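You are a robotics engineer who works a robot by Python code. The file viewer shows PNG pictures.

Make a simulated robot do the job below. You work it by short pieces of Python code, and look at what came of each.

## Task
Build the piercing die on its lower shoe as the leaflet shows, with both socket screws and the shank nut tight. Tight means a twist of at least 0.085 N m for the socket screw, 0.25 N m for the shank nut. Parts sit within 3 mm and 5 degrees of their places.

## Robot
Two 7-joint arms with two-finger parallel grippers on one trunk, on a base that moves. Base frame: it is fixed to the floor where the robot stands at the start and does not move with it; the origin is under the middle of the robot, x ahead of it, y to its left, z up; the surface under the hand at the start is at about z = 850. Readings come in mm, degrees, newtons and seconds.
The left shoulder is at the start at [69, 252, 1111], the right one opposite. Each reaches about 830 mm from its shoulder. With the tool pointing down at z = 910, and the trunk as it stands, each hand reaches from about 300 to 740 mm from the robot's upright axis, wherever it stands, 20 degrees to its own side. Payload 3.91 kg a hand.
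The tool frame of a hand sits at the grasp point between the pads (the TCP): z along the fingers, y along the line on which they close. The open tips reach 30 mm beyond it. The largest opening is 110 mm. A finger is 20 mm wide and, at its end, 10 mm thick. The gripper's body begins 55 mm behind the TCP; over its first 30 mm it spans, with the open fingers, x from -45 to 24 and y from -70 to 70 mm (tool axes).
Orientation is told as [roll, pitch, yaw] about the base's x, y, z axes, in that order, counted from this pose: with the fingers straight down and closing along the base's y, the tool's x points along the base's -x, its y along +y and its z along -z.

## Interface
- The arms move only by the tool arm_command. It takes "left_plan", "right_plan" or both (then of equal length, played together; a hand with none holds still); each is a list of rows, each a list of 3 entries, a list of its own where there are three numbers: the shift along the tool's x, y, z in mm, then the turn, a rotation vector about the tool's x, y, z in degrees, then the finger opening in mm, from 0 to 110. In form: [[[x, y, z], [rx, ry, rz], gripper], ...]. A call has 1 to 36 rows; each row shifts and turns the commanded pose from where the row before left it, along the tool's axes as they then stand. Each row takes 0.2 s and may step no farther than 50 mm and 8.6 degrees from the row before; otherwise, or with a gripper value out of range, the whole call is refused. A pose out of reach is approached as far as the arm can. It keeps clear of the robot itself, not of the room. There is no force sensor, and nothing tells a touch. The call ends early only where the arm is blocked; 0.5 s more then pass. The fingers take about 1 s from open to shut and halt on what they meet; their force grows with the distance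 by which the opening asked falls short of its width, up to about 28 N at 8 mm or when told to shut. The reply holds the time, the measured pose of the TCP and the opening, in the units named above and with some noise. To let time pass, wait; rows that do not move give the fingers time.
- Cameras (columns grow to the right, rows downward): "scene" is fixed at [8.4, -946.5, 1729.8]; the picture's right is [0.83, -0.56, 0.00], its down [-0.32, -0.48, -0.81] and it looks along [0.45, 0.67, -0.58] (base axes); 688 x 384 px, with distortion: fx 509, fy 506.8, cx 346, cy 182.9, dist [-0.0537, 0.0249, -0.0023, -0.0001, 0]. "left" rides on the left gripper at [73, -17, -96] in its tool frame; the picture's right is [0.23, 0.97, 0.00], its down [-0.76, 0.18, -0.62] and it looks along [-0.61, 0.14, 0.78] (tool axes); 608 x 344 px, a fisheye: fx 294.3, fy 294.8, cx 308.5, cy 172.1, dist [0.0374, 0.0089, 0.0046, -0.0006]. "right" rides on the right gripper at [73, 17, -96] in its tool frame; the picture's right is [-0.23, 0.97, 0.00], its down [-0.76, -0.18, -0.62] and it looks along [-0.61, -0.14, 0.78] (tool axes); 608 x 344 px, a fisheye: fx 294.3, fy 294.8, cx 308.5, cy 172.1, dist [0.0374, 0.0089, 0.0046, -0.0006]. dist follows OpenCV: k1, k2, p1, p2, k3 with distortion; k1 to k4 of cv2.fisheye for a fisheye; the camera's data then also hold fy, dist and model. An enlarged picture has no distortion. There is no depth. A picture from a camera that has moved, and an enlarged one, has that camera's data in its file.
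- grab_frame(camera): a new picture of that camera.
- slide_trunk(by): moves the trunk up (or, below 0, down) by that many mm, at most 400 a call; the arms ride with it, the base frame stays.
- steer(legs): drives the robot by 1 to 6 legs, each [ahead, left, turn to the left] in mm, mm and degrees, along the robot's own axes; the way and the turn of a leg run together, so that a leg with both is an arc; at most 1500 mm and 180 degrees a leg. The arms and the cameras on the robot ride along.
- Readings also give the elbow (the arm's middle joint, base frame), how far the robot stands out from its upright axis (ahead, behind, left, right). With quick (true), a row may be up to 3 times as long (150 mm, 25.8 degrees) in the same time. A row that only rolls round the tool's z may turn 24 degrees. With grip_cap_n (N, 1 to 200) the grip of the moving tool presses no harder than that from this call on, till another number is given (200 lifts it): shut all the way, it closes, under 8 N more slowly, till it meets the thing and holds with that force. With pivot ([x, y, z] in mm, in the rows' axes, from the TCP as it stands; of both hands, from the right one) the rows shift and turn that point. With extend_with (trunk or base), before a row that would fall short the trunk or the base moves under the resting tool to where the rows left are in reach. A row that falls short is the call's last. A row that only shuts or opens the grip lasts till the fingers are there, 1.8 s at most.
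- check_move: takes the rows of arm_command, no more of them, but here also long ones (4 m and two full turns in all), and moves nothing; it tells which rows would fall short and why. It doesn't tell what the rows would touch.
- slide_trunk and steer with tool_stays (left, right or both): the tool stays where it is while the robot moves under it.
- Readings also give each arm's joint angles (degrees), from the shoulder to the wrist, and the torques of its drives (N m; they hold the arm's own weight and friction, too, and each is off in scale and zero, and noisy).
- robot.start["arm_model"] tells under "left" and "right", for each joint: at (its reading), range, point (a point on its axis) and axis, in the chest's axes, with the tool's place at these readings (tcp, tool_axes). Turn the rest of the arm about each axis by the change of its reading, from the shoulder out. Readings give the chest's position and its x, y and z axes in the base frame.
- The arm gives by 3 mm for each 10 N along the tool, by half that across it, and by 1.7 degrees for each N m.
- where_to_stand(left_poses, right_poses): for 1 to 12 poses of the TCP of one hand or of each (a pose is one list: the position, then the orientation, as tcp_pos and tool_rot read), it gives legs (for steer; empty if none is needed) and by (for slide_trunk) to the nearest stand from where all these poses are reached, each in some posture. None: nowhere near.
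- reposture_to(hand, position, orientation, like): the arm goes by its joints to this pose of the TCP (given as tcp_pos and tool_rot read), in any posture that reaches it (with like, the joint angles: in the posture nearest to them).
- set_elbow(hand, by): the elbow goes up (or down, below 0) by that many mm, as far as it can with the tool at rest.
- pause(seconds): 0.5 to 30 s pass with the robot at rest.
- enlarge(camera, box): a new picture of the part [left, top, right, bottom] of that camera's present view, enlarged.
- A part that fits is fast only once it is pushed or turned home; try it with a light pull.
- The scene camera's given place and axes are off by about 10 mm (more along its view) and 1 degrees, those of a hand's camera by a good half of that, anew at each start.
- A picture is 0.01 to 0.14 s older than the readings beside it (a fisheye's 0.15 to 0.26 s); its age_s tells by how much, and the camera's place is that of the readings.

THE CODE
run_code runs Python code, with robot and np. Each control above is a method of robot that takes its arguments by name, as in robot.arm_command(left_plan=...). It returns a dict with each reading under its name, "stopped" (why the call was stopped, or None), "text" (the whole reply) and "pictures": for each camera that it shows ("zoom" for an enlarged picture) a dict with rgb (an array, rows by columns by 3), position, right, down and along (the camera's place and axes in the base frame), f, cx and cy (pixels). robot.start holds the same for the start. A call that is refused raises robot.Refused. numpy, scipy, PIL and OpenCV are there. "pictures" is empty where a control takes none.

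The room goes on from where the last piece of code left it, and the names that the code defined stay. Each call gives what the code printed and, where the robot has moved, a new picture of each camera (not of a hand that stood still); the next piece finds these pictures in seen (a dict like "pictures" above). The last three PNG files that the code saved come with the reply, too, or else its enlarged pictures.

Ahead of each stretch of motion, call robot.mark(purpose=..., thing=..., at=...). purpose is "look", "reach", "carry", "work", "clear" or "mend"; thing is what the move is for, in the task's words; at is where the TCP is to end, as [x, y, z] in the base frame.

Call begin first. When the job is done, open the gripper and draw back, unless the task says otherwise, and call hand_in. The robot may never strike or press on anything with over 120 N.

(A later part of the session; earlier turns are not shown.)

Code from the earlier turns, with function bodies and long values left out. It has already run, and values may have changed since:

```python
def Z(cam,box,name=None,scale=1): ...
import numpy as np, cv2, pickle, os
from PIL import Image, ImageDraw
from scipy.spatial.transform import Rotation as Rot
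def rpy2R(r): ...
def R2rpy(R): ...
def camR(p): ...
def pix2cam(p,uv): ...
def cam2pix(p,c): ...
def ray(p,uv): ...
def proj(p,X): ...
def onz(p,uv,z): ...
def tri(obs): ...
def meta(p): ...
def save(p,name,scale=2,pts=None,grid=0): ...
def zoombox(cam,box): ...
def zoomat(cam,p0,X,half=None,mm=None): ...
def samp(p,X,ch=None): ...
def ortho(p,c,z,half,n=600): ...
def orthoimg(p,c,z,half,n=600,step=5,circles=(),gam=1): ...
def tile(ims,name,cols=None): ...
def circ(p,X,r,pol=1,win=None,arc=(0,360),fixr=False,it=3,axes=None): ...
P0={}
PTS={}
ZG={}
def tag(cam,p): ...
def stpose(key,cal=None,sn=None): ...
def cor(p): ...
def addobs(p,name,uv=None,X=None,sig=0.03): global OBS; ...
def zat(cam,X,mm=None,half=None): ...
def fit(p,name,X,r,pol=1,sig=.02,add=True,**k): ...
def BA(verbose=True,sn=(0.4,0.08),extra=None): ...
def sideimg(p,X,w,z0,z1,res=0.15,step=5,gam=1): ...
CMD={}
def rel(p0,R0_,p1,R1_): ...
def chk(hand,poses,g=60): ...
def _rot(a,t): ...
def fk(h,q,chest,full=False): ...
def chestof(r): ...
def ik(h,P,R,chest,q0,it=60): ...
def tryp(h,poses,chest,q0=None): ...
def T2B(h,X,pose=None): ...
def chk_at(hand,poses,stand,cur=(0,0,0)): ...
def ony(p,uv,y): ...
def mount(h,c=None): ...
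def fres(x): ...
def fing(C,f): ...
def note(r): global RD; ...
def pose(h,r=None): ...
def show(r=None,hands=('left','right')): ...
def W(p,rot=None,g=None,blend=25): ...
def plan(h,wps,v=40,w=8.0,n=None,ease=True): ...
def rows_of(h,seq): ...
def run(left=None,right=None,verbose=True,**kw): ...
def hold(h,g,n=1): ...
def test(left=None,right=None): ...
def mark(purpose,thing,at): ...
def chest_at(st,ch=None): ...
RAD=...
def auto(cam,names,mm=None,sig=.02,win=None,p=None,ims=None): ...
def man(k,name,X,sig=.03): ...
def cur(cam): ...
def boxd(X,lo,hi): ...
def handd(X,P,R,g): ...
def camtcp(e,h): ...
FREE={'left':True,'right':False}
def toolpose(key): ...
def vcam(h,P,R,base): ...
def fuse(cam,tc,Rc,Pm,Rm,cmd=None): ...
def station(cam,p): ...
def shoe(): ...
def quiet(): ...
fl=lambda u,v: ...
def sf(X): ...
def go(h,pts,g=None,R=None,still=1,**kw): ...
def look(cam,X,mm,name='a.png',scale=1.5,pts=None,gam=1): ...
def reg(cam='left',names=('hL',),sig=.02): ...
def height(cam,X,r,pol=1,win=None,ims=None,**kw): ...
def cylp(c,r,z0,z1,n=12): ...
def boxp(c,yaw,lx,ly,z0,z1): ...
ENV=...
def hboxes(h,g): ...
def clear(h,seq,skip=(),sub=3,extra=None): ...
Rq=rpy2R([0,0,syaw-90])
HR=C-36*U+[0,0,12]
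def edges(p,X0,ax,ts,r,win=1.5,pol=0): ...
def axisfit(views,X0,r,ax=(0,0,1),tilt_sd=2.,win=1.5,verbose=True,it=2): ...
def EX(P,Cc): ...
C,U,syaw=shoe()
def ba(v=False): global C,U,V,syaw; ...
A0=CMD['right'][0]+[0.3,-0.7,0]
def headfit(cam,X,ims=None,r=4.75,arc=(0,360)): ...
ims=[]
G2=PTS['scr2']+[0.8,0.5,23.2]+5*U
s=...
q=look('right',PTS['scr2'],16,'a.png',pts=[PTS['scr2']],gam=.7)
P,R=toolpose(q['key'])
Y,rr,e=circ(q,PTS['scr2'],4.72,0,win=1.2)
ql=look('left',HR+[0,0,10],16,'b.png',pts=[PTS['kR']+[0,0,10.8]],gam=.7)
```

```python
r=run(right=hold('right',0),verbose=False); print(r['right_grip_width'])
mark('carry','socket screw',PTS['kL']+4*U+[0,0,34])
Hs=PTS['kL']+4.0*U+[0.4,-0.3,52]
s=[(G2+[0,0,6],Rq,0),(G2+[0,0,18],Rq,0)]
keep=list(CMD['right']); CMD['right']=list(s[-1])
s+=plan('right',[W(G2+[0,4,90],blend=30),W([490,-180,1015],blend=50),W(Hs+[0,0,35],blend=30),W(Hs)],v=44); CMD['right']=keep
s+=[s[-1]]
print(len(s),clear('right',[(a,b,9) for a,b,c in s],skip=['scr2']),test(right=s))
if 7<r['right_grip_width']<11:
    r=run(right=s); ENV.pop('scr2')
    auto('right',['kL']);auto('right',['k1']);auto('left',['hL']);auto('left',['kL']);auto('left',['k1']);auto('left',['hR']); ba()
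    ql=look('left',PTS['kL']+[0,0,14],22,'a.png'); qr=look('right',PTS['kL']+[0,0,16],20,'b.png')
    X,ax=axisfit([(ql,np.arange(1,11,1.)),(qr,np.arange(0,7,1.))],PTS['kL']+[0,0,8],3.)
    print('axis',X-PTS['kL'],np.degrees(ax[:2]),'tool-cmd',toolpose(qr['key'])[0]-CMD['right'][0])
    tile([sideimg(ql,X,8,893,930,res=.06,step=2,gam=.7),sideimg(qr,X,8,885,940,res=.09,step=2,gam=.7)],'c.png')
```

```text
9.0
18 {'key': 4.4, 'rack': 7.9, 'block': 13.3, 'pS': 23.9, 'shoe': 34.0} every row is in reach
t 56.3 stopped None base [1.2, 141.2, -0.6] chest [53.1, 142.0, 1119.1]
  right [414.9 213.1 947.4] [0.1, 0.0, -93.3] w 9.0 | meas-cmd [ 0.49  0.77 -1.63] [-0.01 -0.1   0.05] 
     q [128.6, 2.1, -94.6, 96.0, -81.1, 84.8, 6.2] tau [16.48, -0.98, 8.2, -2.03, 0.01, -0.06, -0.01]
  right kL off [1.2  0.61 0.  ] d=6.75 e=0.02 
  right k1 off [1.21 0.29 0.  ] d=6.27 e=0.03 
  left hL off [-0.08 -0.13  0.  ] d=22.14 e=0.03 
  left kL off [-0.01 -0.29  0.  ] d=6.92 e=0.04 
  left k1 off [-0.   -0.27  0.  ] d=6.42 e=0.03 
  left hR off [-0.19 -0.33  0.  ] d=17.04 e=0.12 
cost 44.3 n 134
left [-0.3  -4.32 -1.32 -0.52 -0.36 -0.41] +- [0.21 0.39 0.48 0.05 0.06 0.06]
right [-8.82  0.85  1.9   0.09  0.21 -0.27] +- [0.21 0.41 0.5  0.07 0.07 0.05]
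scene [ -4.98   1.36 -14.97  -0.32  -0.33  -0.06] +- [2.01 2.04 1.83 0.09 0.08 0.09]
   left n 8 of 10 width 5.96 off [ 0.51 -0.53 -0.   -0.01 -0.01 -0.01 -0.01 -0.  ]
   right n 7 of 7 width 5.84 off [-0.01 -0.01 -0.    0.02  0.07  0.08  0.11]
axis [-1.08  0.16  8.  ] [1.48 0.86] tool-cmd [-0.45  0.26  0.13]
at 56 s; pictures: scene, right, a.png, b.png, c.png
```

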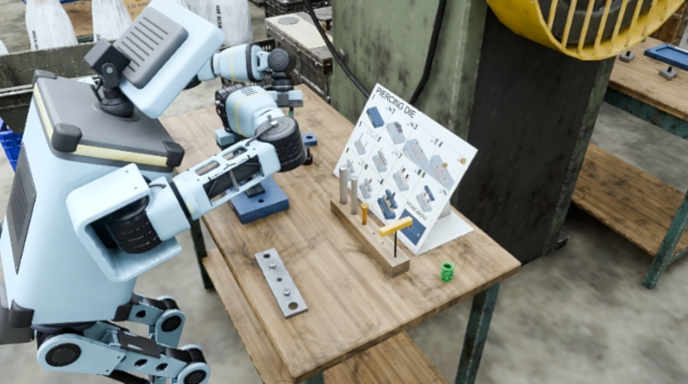

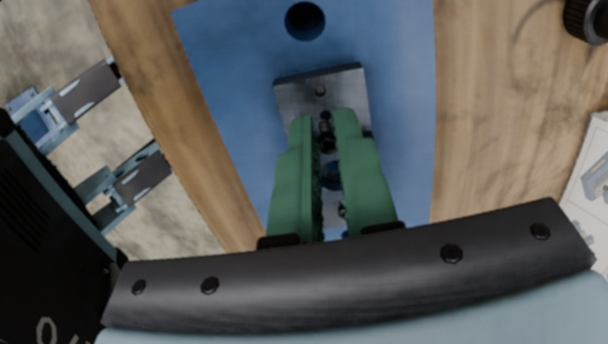

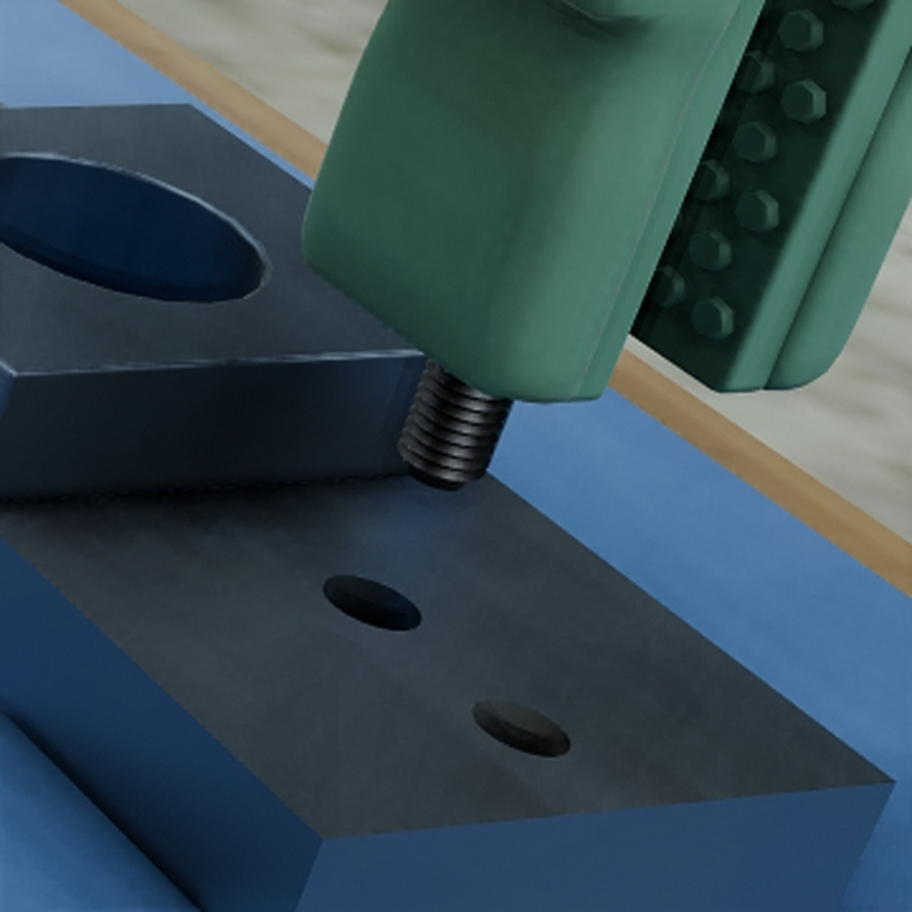

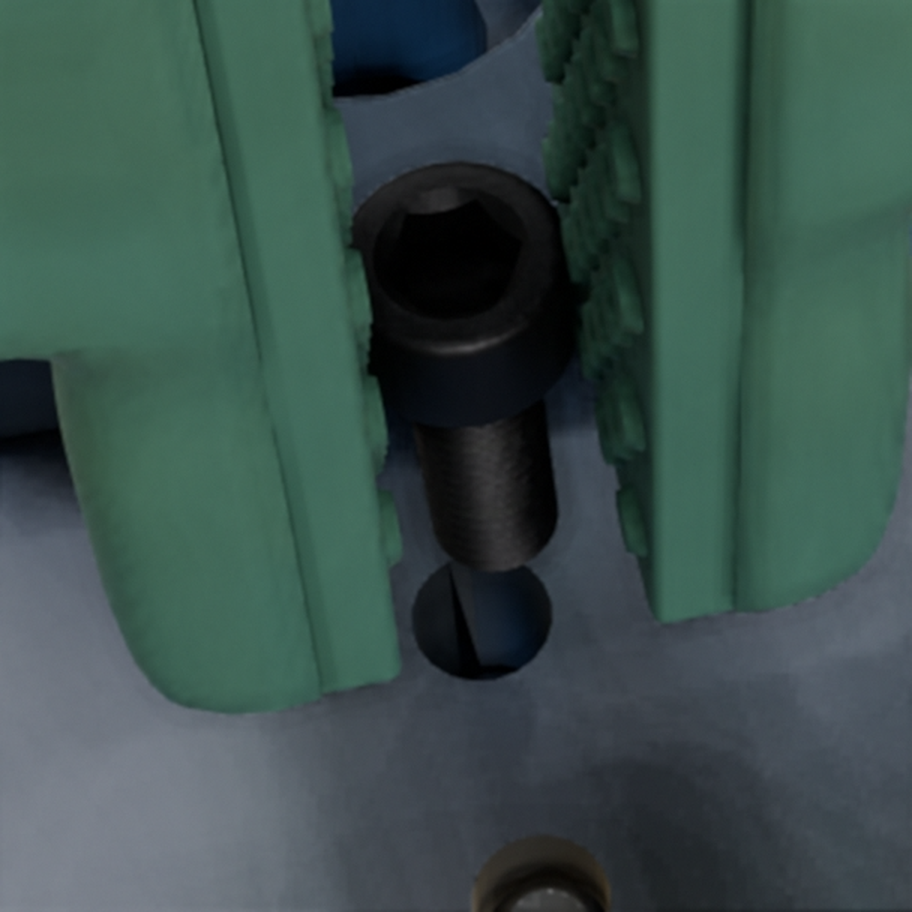

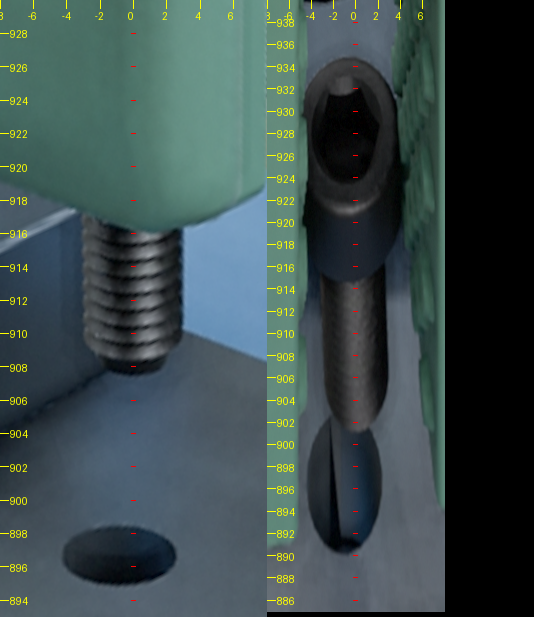

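```python
def about(P0,R0_,axpt,ang,dz=0,axis=(0,0,1)):
    Rz=Rot.from_rotvec(np.radians(ang)*np.array(axis,float)).as_matrix(); return axpt+Rz@(P0-axpt)+np.array([0,0,dz]),Rz@R0_
A0=CMD['right'][0]+[0.9,-0.2,0]; AXP=PTS['kL']+[0.45,-0.26,0]
f=lambda a,dz:(*about(A0,Rq,AXP,a,dz),0)
s=[f(7,-4),f(14,-8.5),f(20,-12),f(20,-15),f(20,-18),f(20,-18)]
print(clear('right',[(a,b,9) for a,b,c in s+[f(20,-23),f(0,-23),f(-20,-23)]]))
r=run(right=s)
qr=look('right',PTS['kL']+[0,0,10],20,'b.png',gam=.7)
```

```text
{'block': 0.0, 'shoe': 11.0}
t 57.5 stopped None base [1.2, 141.3, -0.6] chest [53.0, 142.4, 1121.2]
  right [413.1 212.1 930.8] [0.1, 0.1, -73.2] w 9.0 | meas-cmd [-0.89 -0.03 -0.23] [ 0.12 -0.07  0.15] 
     q [126.3, 2.3, -95.7, 96.7, -83.4, 83.7, -13.3] tau [15.69, -0.74, 7.73, -1.92, -0.08, 0.27, 0.0]
at 58 s; pictures: scene, right, b.png
```

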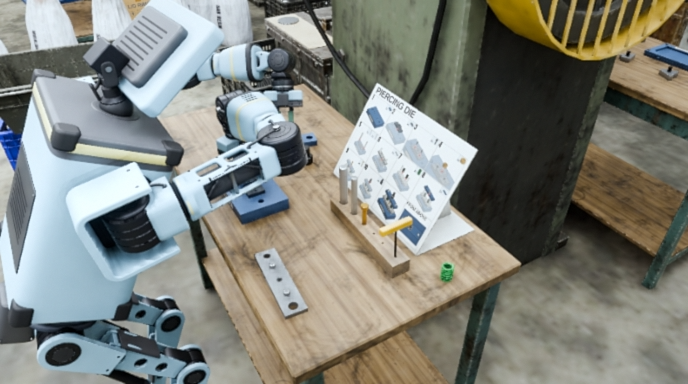

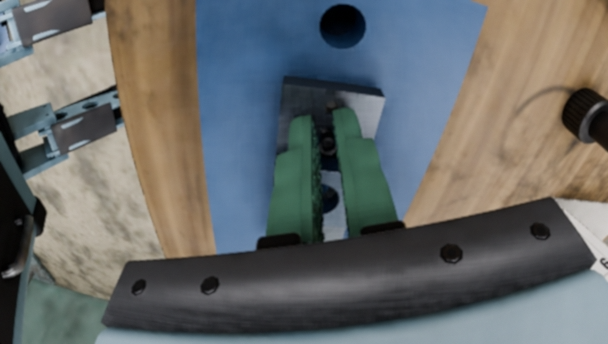

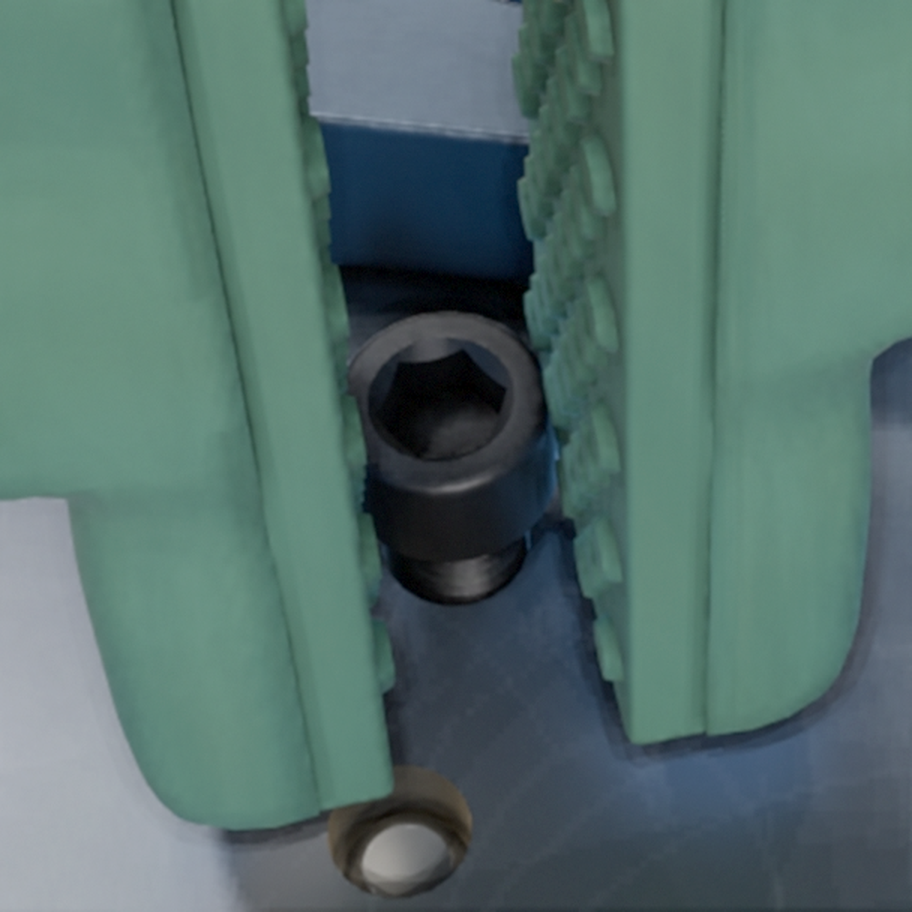

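```python
mark('work','socket screw',f(0,-21.3)[0])
FREE['right']=False
s=[f(20,-20),f(18,-21.3)]+[f(a,-21.3) for a in(11,4,-3,-10,-16)]
r=run(right=s)
mark('clear','socket screw',f(-16,0)[0])
run(right=hold('right',16)+hold('right',16),verbose=False)
FREE['right']=True
qr=look('right',PTS['kL']+[0,0,8],20,'b.png',gam=.7,pts=[PTS['kL']+[0,0,10.8]])
ENV['scrL']=cylp(PTS['kL'],4.8,897,908)
# key: shaft axis from the scene camera and the right camera's earlier views
ks=cor(zat('scene',[572,-290,935],mm=60)); kr=cor(P0['R1_key']); k2=cor(P0['R_s1'])
X,ax=axisfit([(ks,np.arange(4,75,5.)),(kr,np.arange(4,60,5.))],[574,-291,892],2.7,win=2.5,tilt_sd=4,it=3); print(X,np.degrees(ax[:2]),'handle at',X+ax*92)
tile([sideimg(ks,X,15,880,1000,res=.2),sideimg(kr,X,15,880,1000,res=.2)],'a.png')
```

```text
t 59.3 stopped None base [1.2, 141.3, -0.6] chest [52.9, 142.4, 1121.2]
  right [415.6 212.7 931.1] [0.0, 0.3, -109.5] w 8.9 | meas-cmd [-0.72  0.9   3.37] [ 0.28 -0.1  -0.15] 
     q [126.9, 2.3, -96.4, 96.3, -82.9, 82.8, 22.3] tau [13.76, -1.18, 4.8, -1.69, 0.08, 0.38, 0.04]
   scene n 15 of 15 width 5.48 off [-0.02 -0.06  0.02 -0.01  0.02  0.02 -0.02  0.07  0.02 -0.01  0.06  0.04  0.   -0.03 -0.08]
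   right n 12 of 12 width 4.77 off [ 0.01 -0.   -0.01  0.    0.01  0.    0.01  0.01 -0.   -0.    0.01 -0.  ]
[ 573.67 -292.09  892.  ] [-1.81  0.79] handle at [ 570.77 -290.82  983.95]
at 60 s; pictures: scene, right, b.png, a.png
```

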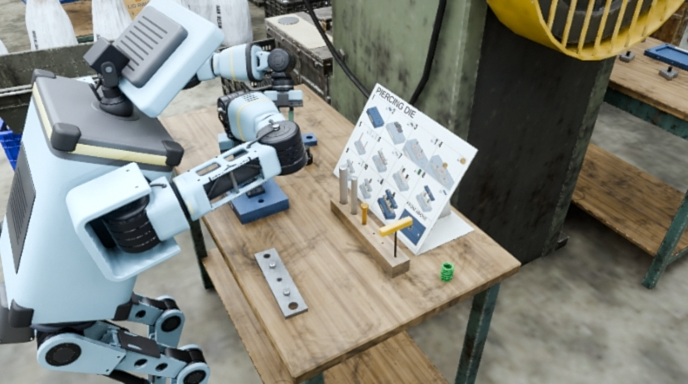

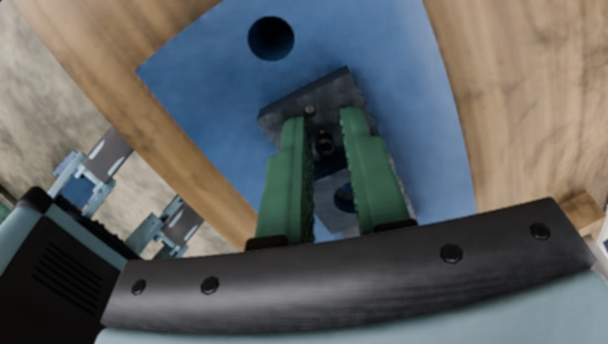

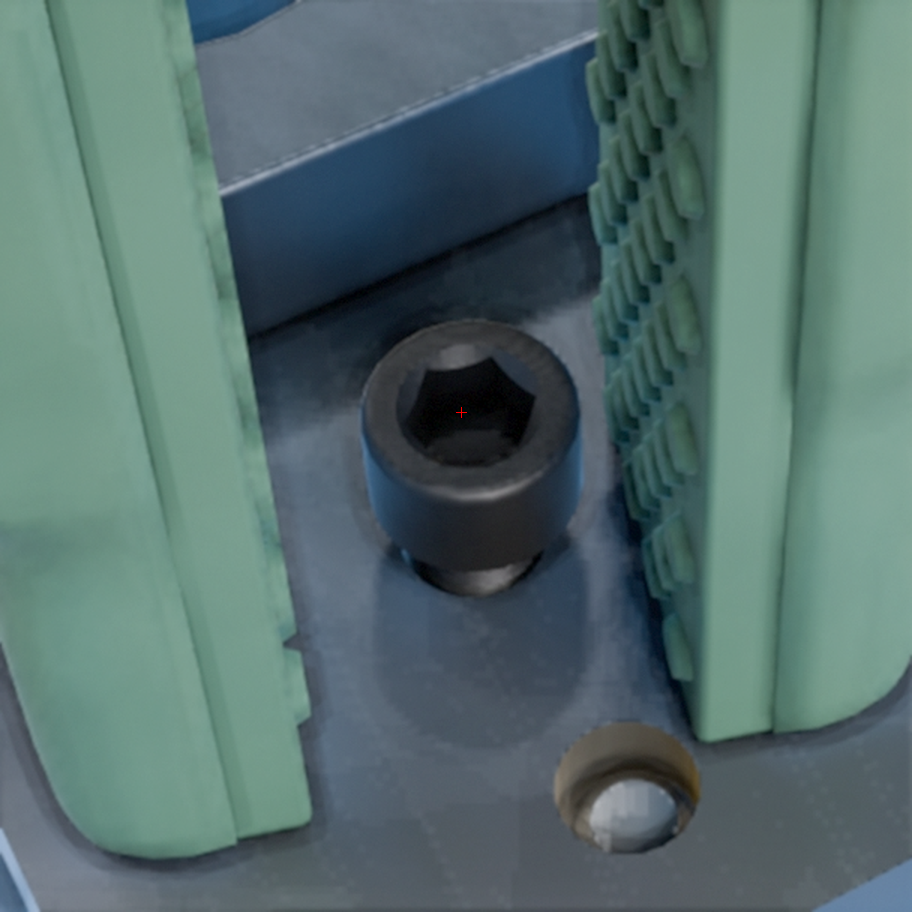

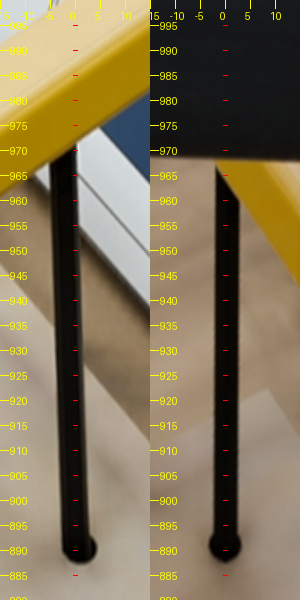

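```python
def frame(axup,yaw):
    z=-np.array(axup,float)/np.linalg.norm(axup); x=-np.array([np.cos(np.radians(yaw)),np.sin(np.radians(yaw)),0]); x-=z*(x@z); x/=np.linalg.norm(x); return np.array([x,np.cross(z,x),z]).T
KX,KA=X.copy(),ax.copy(); Rk=frame(KA,-1.4); Gk=KX+KA*91.5
mark('reach','hex key',Gk)
P_=CMD['right'][0]
s=plan('right',[W(P_+[0,0,45],blend=25),W([480,-180,1040],[0,0,-25],34,blend=60),W(Gk+KA*75,Rk,36,blend=30),W(Gk+KA*45)],v=44); s+=[s[-1]]
print(len(s),clear('right',s),test(right=s))
r=run(right=s)
reg('left'); ims=[]
for n in('kL','kR'):
    q=cor(zat('left',PTS[n]+[0,0,6],mm=10)); ims.append(sideimg(q,PTS[n],8,892,914,res=.04,step=1,gam=.6))
tile(ims,'a.png')
ks=look('scene',[572,-290,960],65,'b.png'); kr=look('right',[572,-291,950],60,'c.png')
```

```text
18 {'scrL': 2.3, 'block': 3.9, 'key': 11.1, 'shoe': 19.3} every row is in reach
t 63.8 stopped None base [1.2, 141.2, -0.6] chest [53.4, 142.9, 1122.0]
  right [ 570.6 -290.2 1027.9] [-0.6, -1.8, -1.3] w 34.9 | meas-cmd [ 1.24  0.   -0.52] [0.15 0.03 0.08] 
     q [128.2, 56.3, -85.5, 77.8, -88.8, 101.6, -157.1] tau [16.07, -3.94, 8.47, -0.35, 0.03, -0.02, 0.02]
  left hL off [-0.29  0.06  0.  ] d=22.12 e=0.04 
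  reg left [ 0.13 -0.12 -0.09 -0.   -0.    0.  ]
at 64 s; pictures: scene, right, a.png, b.png, c.png
```

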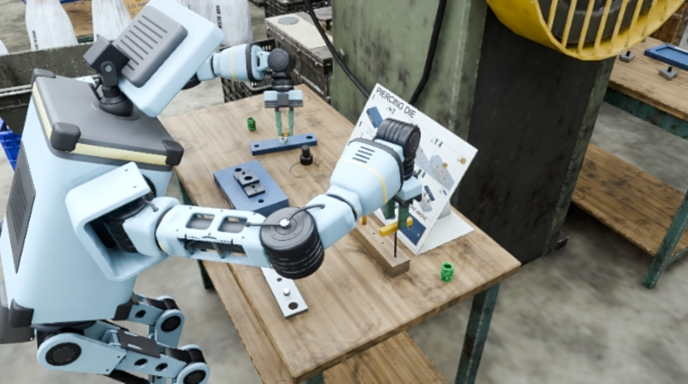

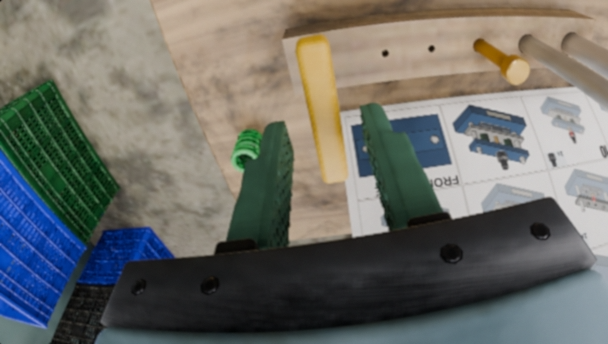

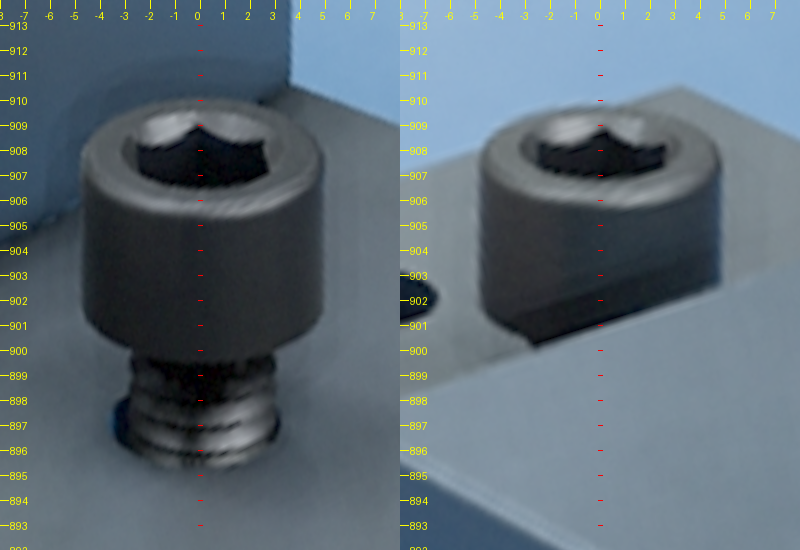

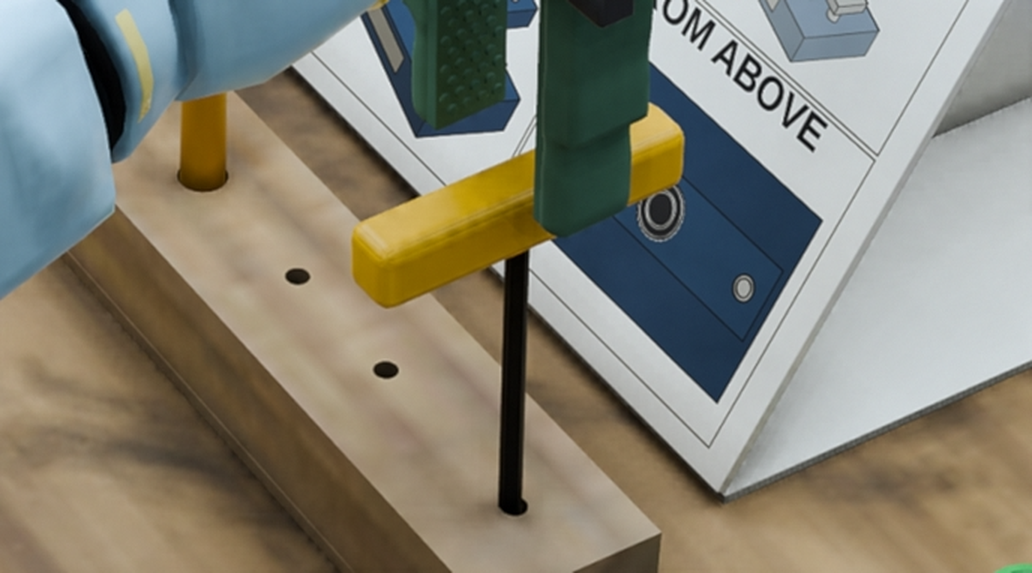

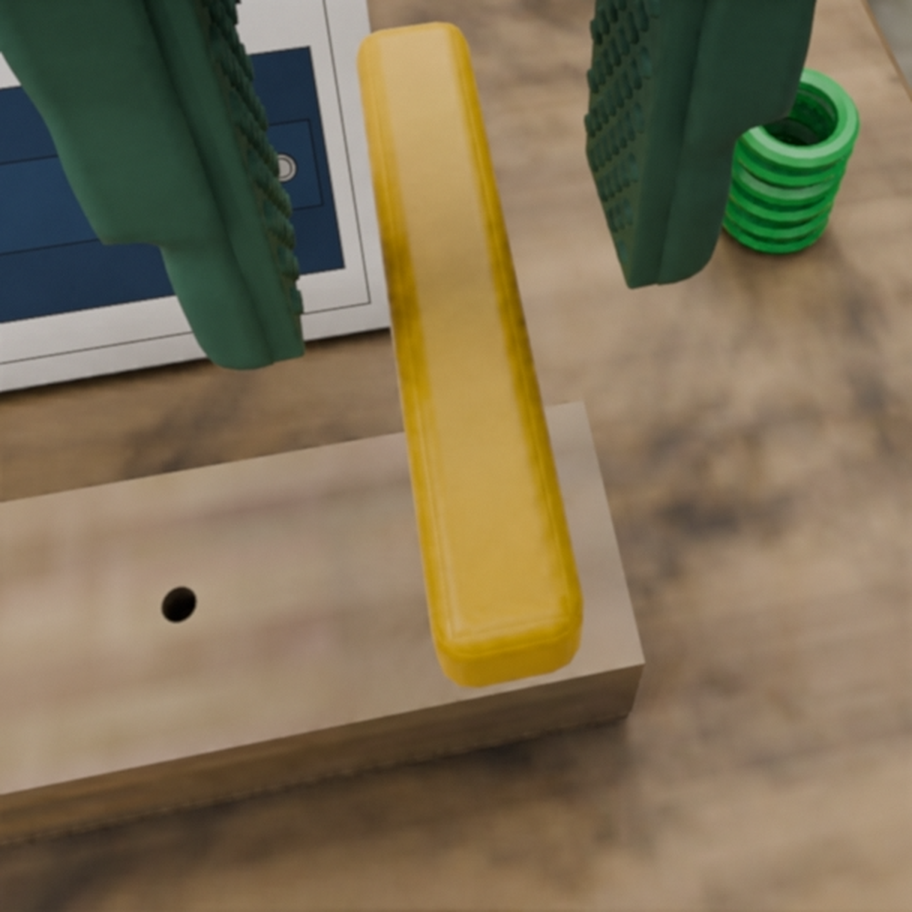

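```python
PTS['rk1']=np.array([580.,-197.7,888.8]);PTS['rk2']=np.array([577.7,-237.7,888.8]);RAD['rk1']=RAD['rk2']=3.2
ZG['rk']+=['rk1','rk2']
ims=[]
for n in('rk1','rk2'): auto('right',[n],ims=ims,sig=.03);auto('scene',[n],ims=ims,sig=.01)
ba(['rk1','rk2','pB','pS','punch'])
ks=cor(ks);kr=cor(kr)
X,ax=axisfit([(ks,np.arange(4,72,5.)),(cor(P0['R1_key']),np.arange(4,60,5.))],[574,-291,892],2.7,win=2.5,tilt_sd=4,it=3); print(X,np.degrees(ax[:2]),'handle at',X+ax*92)
P,R=toolpose(kr['key']); print('tool axis at handle',P+R[:,2]*45, R2rpy(R))
# the handle in the tool's frame
def tool_ortho(p,P,R,zt,hx,hy,res=.12):
    xs=np.arange(-hx,hx,res); ys=np.arange(-hy,hy,res); G=P+ys[:,None,None]*R[:,1]+xs[None,:,None]*R[:,0]+zt*R[:,2]
    im=Image.fromarray(np.nan_to_num(samp(p,G)).astype(np.uint8)); d=ImageDraw.Draw(im)
    for x in range(-int(hx//5)*5,int(hx),5): u=(x+hx)/res; d.line([u,0,u,8],fill='red'); d.text((u-6,10),str(x),fill='red')
    for y in(-7.5,0,7.5): v=(y+hy)/res; d.line([0,v,im.width,v],fill='blue')
    return im
tile([tool_ortho(kr,P,R,39,55,18,.1),tool_ortho(ks,P,R,39,55,18,.1)],'a.png',1)
```

```text
right rk1 off [0.55 0.39 0.  ] d=6.29 e=0.01 
  scene rk1 off [1.11 1.07 0.  ] d=6.20 e=0.04 
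  right rk2 off [0.46 0.49 0.  ] d=6.29 e=0.01 
  scene rk2 off [0.98 0.97 0.  ] d=6.18 e=0.04 
cost 44.8 n 139
left [-0.29 -4.33 -1.28 -0.52 -0.36 -0.4 ] +- [0.2  0.39 0.47 0.05 0.06 0.05]
right [-8.82  0.84  1.92  0.09  0.2  -0.26] +- [0.21 0.4  0.49 0.07 0.07 0.05]
scene [ -4.72   1.41 -15.16  -0.33  -0.34  -0.03] +- [1.96 2.02 1.66 0.09 0.08 0.08]
pB [ 588.8   -48.29 1006.03] +- [0.39 0.29 0.66]
pS [ 585.58 -103.09 1005.89] +- [0.4  0.3  0.67]
punch [ 582.73 -153.22  950.71] +- [0.49 0.33 0.77]
rk1 [ 580.81 -197.09  888.89] +- [0.45 0.52 0.74]
rk2 [ 578.41 -237.04  888.89] +- [0.45 0.46 0.74]
   scene n 14 of 14 width 5.51 off [ 0.03 -0.04 -0.04  0.05 -0.03 -0.07  0.01  0.06 -0.05 -0.02  0.07  0.03 -0.04  0.02]
   right n 12 of 12 width 4.77 off [ 0.   -0.   -0.01  0.    0.01  0.    0.    0.01  0.   -0.    0.01  0.  ]
[ 573.55 -292.16  892.  ] [-1.8   0.79] handle at [ 570.66 -290.89  983.95]
tool axis at handle [ 571.63 -290.55  983.38] [-0.65 -1.79 -1.34]
at 64 s; pictures: a.png
```

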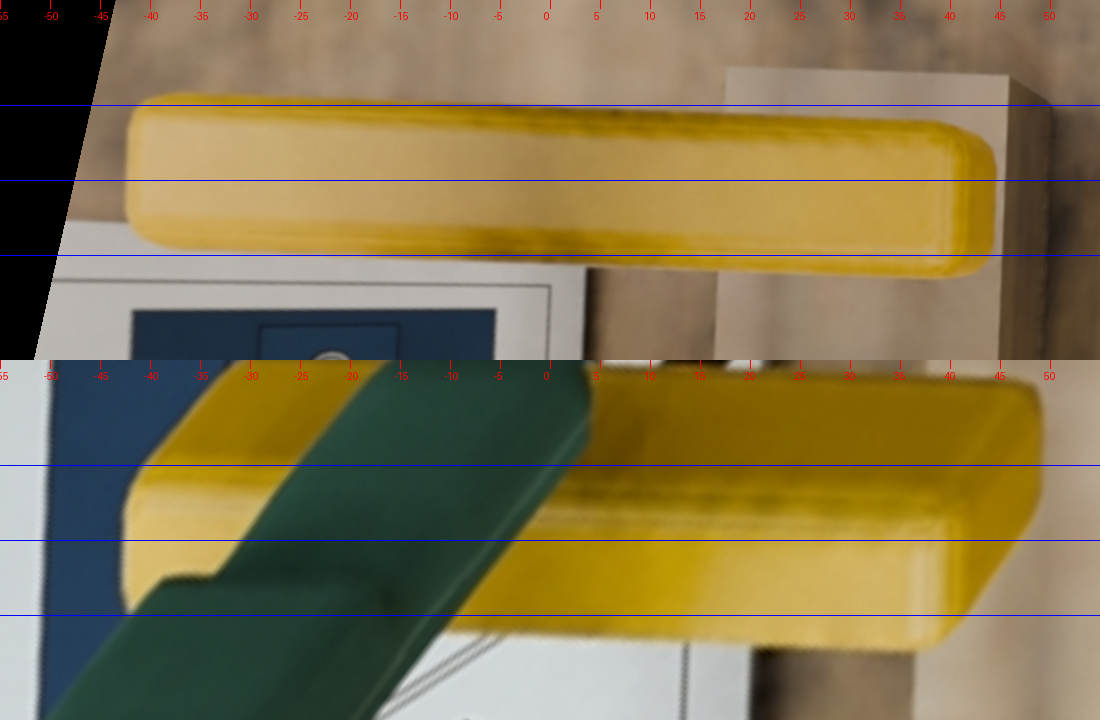

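```python
Rk=frame(KA,-3.5); Gk=CMD['right'][0]-KA*44+[-0.85,0.1,0]
s=plan('right',[W(Gk,Rk,30)],v=22); print(clear('right',s))
r=run(right=s,verbose=False)
r=run(right=hold('right',0)); GK=Gk.copy(); RK=Rk.copy()
ks=look('scene',[572,-290,945],65,'b.png')
X,ax=axisfit([(ks,np.arange(4,55,5.))],[573.55,-292.16,892],2.7,ax=KA,win=2,tilt_sd=4,it=2); print(X,np.degrees(ax[:2]))
```

```text
{'key': 5.9}
t 65.8 stopped None base [1.2, 141.2, -0.6] chest [54.7, 142.4, 1118.4]
  right [ 570.9 -290.2  983.4] [-0.9, -1.8, -3.3] w 15.3 | meas-cmd [ 1.    0.51 -1.04] [-0.22  0.07  0.17] 
     q [126.4, 57.5, -89.6, 79.8, -88.8, 95.8, -154.6] tau [15.99, -3.47, 8.46, -1.35, 0.13, 0.04, 0.01]
   scene n 10 of 11 width 5.51 off [ 0.13 -0.07 -0.    0.06 -0.01 -0.09 -0.02  0.04 -0.11  0.47]
[ 573.58 -292.19  892.  ] [-1.68  1.32]
at 66 s; pictures: scene, right, b.png
```

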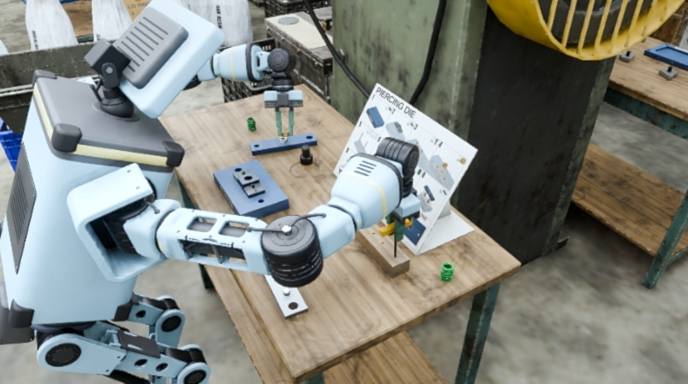

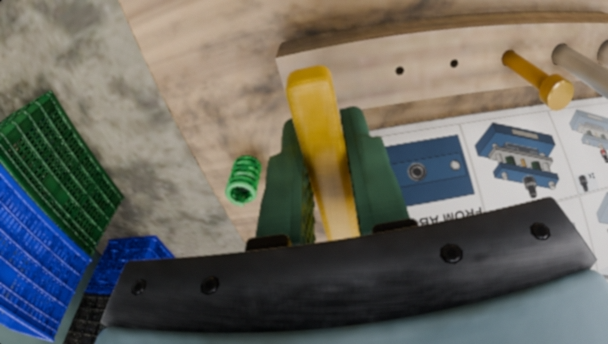

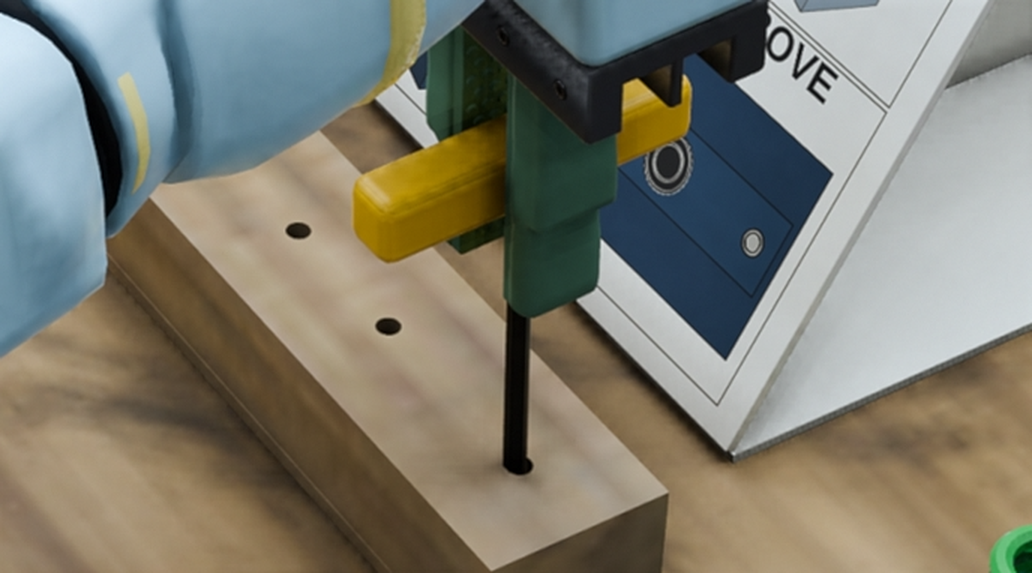

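```python
mark('carry','hex key',PTS['kL']+[0,0,140])
ENV.pop('key')
s=plan('right',[W(Gk+KA*60)],v=25); r=run(right=s+[s[-1]])
ks=cor(zat('scene',[572,-291,945],mm=45)); P,R=CMD['right'][0]+[0.6,0,-0.1],CMD['right'][1]
Xt=P+R[:,2]*125
e=edges(ks,Xt,-R[:,2],np.arange(4,70,6.),2.7,2.2); print([(a[0],round(a[2],2),round(a[3],2)) for a in e], 'n in tool',R.T@e[0][1])
KE=[(125-a[0],R.T@a[1],a[2]) for a in e]
sideimg(ks,Xt,12,895,960,res=.1,step=2).save('a.png'); print(Xt)
```

```text
t 67.1 stopped None base [1.2, 141.3, -0.6] chest [54.7, 142.4, 1118.4]
  right [ 566.1 -288.8 1043.3] [-0.7, -1.7, -3.3] w 15.3 | meas-cmd [-1.9   1.08 -1.11] [-0.01  0.16  0.18] 
     q [131.4, 56.0, -87.0, 77.4, -87.5, 103.1, -155.2] tau [17.08, -4.62, 8.24, -1.29, 0.17, 0.13, 0.04]
[(np.float64(4.0), np.float64(0.83), np.float64(5.56)), (np.float64(10.0), np.float64(0.87), np.float64(5.52)), (np.float64(16.0), np.float64(0.85), np.float64(5.44)), (np.float64(22.0), np.float64(0.83), np.float64(5.53)), (np.float64(28.0), np.float64(0.85), np.float64(5.46)), (np.float64(34.0), np.float64(0.9), np.float64(5.34)), (np.float64(40.0), np.float64(0.78), np.float64(5.46)), (np.float64(46.0), np.float64(0.81), np.float64(5.5)), (np.float64(52.0), np.float64(0.81), np.float64(5.55)), (np.float64(58.0), np.float64(0.84), np.float64(5.52)), (np.float64(64.0), np.float64(0.88), np.float64(5.41))] n in tool [0.81 0.58 0.  ]
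[ 572.55 -291.61  919.38]
at 67 s; pictures: scene, right, a.png
```

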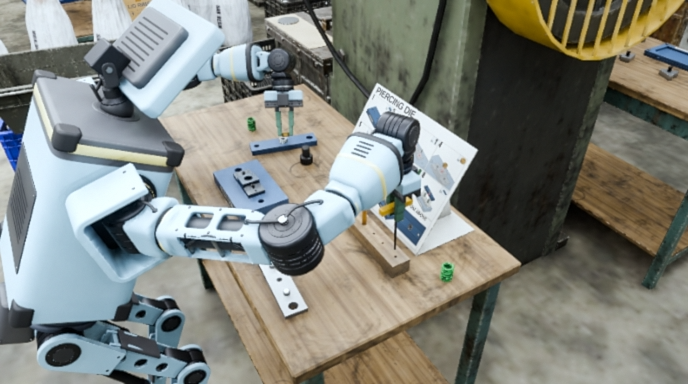

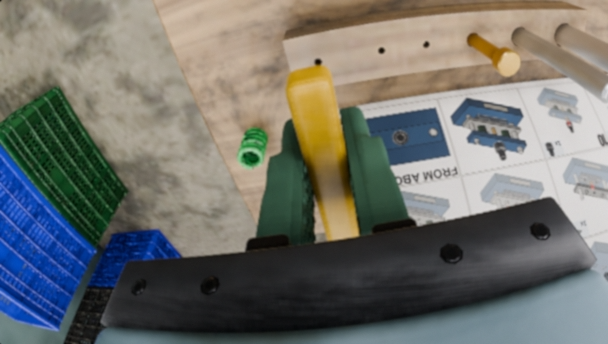

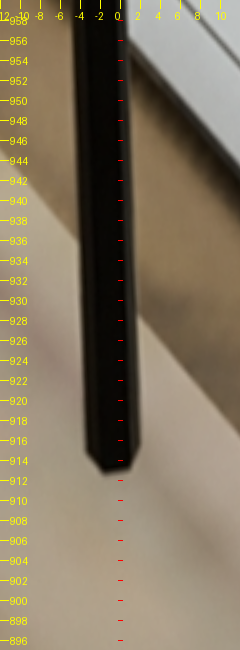

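```python
KEYB=[([-43,-8,-8],[43,8,8]),([-3,-3,0],[3,3,131])]
Y0=70.6; Hk=PTS['kL']+[0.3,-0.2,10.9+7+130]
s=plan('right',[W([480,-230,1065],[0,0,8],blend=60),W(Hk+[0,0,22],[0,0,Y0],blend=25),W(Hk)],v=44); s+=[s[-1]]
print(len(s),clear('right',[(a,b,15) for a,b,c in s],extra=KEYB),test(right=s))
def handpts(h,P,R,g):
    X=[]
    for lo,hi in hboxes(h,g): X+=[[x,y,z] for x in np.linspace(lo[0],hi[0],4) for y in np.linspace(lo[1],hi[1],5) for z in np.linspace(lo[2],hi[2],4)]
    return P+np.array(X)@R.T
ENV['lefthand']=handpts('left',*CMD['left'][:2],24)
print(clear('right',s+[(Hk,rpy2R([0,0,Y0-a]),15) for a in range(20,320,20)],extra=KEYB))
r=run(right=s)
reg('left')
ql=look('left',PTS['kL']+[0,0,22],25,'a.png',gam=.7); qs=look('scene',PTS['kL']+[0,0,22],40,'b.png')
```

```text
16 {'scrL': 5.9, 'block': 12.2} every row is in reach
{'scrL': 5.9, 'block': 11.7}
t 70.5 stopped None base [1.2, 141.2, -0.6] chest [54.4, 141.3, 1119.4]
  right [ 413.3  209.1 1044. ] [-0.2, -0.1, 70.5] w 15.3 | meas-cmd [-1.19  0.66 -0.95] [ 0.03 -0.22 -0.1 ] 
     q [131.7, 2.4, -82.3, 93.0, -77.0, 97.5, -158.5] tau [16.21, -0.75, 8.71, -2.05, 0.14, -0.02, 0.12]
  left hL off [-0.03 -0.12  0.  ] d=22.09 e=0.04 
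  reg left [-0.02  0.08 -0.03  0.   -0.   -0.  ]
at 71 s; pictures: scene, right, a.png, b.png
```

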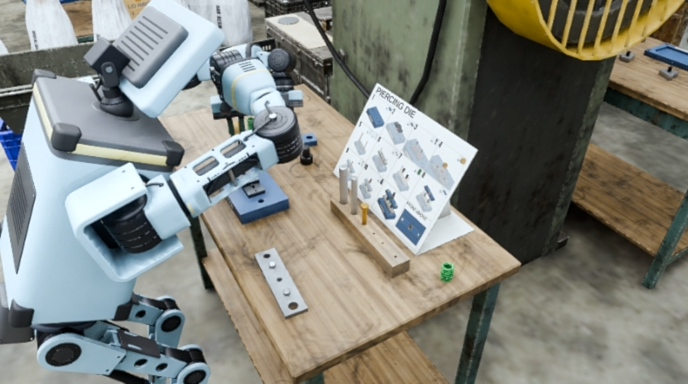

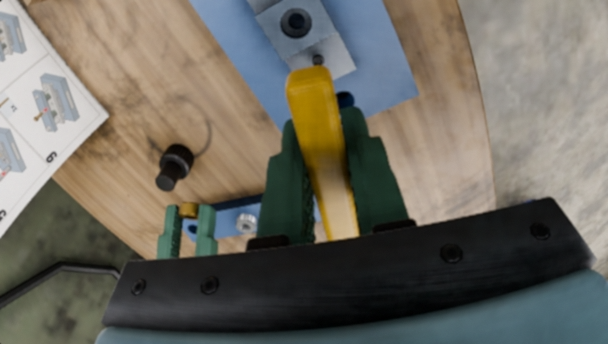

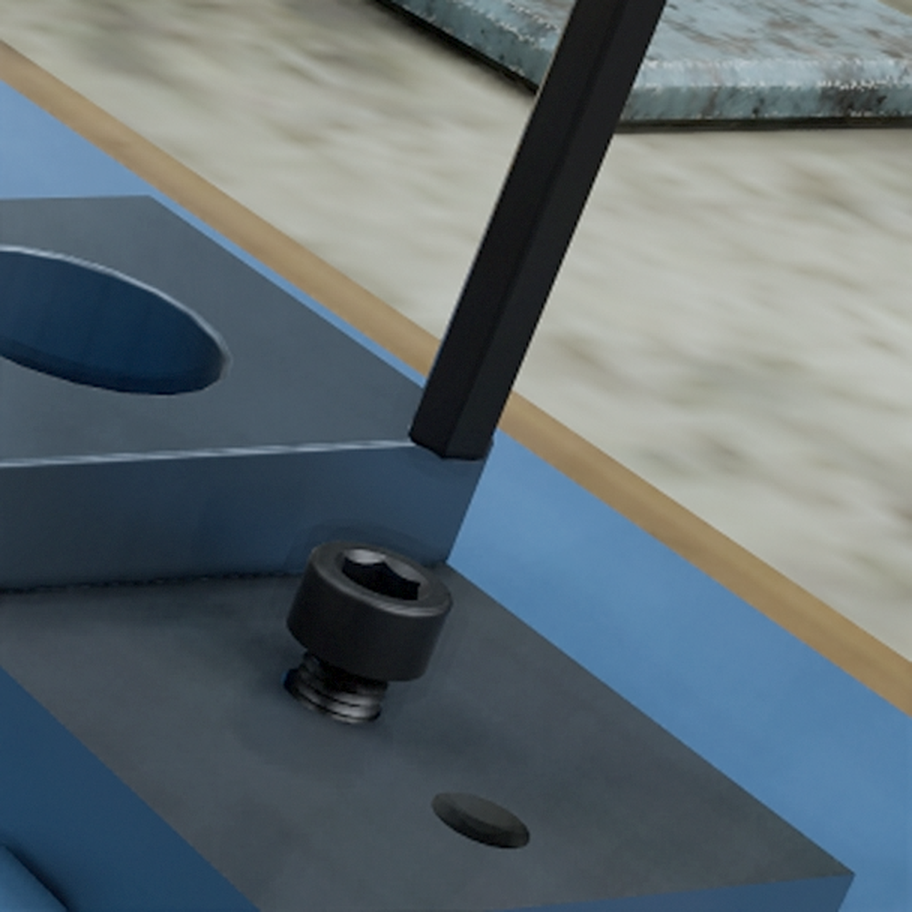

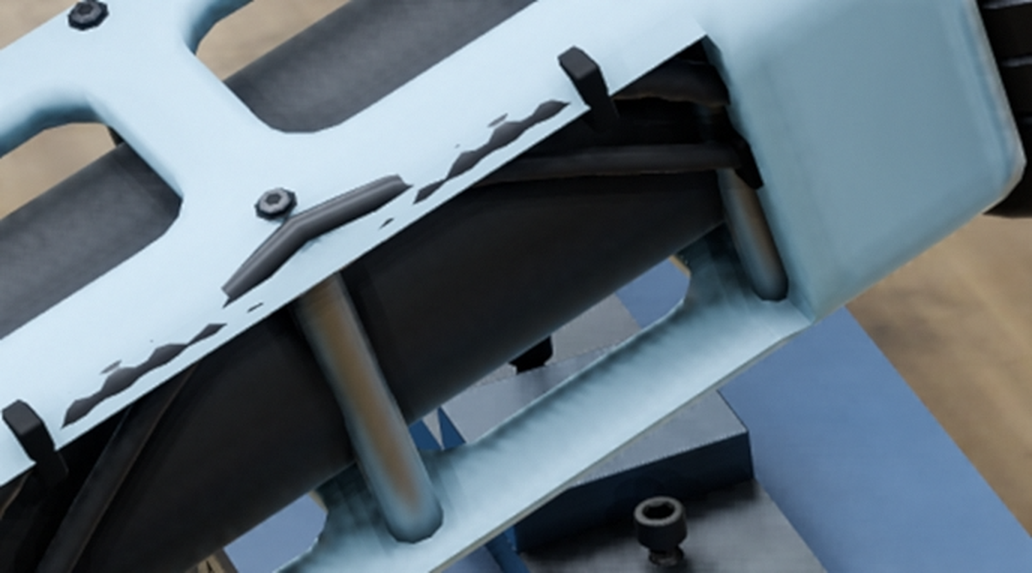

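```python
auto('right',['kC'],sig=.02); kr=reg('right',['hL'] if False else ['kC'])
P,R=toolpose(kr); print('tool',P-CMD['right'][0],R2rpy(R))
e=edges(ql,PTS['kL'],[0,0,1],np.arange(22,48,3.),2.5,2.); print([(a[0],round(a[2],2),round(a[3],2)) for a in e],e[0][1])
e2=edges(ql,PTS['kL'],[0,0,1],np.arange(6,10,1.),4.8,1.); print([(a[0],round(a[2],2),round(a[3],2)) for a in e2])
q2=cor(zat('left',PTS['kL']+[0,0,70],mm=30)); e3=edges(q2,PTS['kL'],[0,0,1],np.arange(50,95,6.),2.5,2.); print([(a[0],round(a[2],2),round(a[3],2)) for a in e3])
qr=look('right',PTS['kL']+[0,0,12],16,'b.png',gam=.6,pts=[PTS['kL']+[0,0,10.9],PTS['kL']+[0,0,19]])
tile([sideimg(ql,PTS['kL'],8,895,925,res=.04,step=1,gam=.6),sideimg(q2,PTS['kL'],12,935,1000,res=.09,step=5,gam=.6)],'a.png')
```

```text
right kC off [-0.2  -1.01  0.  ] d=24.66 e=0.04 
  right kC off [-0.2  -1.01  0.  ] d=24.66 e=0.04 
  reg right [ 0.17  0.93  0.14  0.02 -0.    0.  ]
tool [-0.34  1.29 -0.25] [-0.1  -0.01 70.54]
[(np.float64(22.0), np.float64(-1.05), np.float64(5.25)), (np.float64(25.0), np.float64(-0.93), np.float64(5.11)), (np.float64(28.0), np.float64(-0.93), np.float64(5.15)), (np.float64(31.0), np.float64(-0.94), np.float64(5.14)), (np.float64(34.0), np.float64(-0.95), np.float64(5.13)), (np.float64(37.0), np.float64(-0.97), np.float64(5.12)), (np.float64(40.0), np.float64(-0.99), np.float64(5.13)), (np.float64(43.0), np.float64(-1.02), np.float64(5.12)), (np.float64(46.0), np.float64(-1.03), np.float64(5.12))] [ 0.6 -0.8  0. ]
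[(np.float64(6.0), np.float64(-0.08), np.float64(9.64)), (np.float64(7.0), np.float64(-0.09), np.float64(9.66)), (np.float64(8.0), np.float64(-0.13), np.float64(9.55)), (np.float64(9.0), np.float64(-0.12), np.float64(9.55))]
[(np.float64(50.0), np.float64(-1.07), np.float64(5.04)), (np.float64(56.0), np.float64(-1.1), np.float64(5.11)), (np.float64(62.0), np.float64(-1.12), np.float64(5.12)), (np.float64(68.0), np.float64(-1.18), np.float64(5.05)), (np.float64(74.0), np.float64(-1.28), np.float64(5.09)), (np.float64(80.0), np.float64(-1.26), np.float64(4.99)), (np.float64(86.0), np.float64(-1.29), np.float64(4.98)), (np.float64(92.0), np.float64(-1.31), np.float64(4.96))]
at 71 s; pictures: b.png, a.png
```

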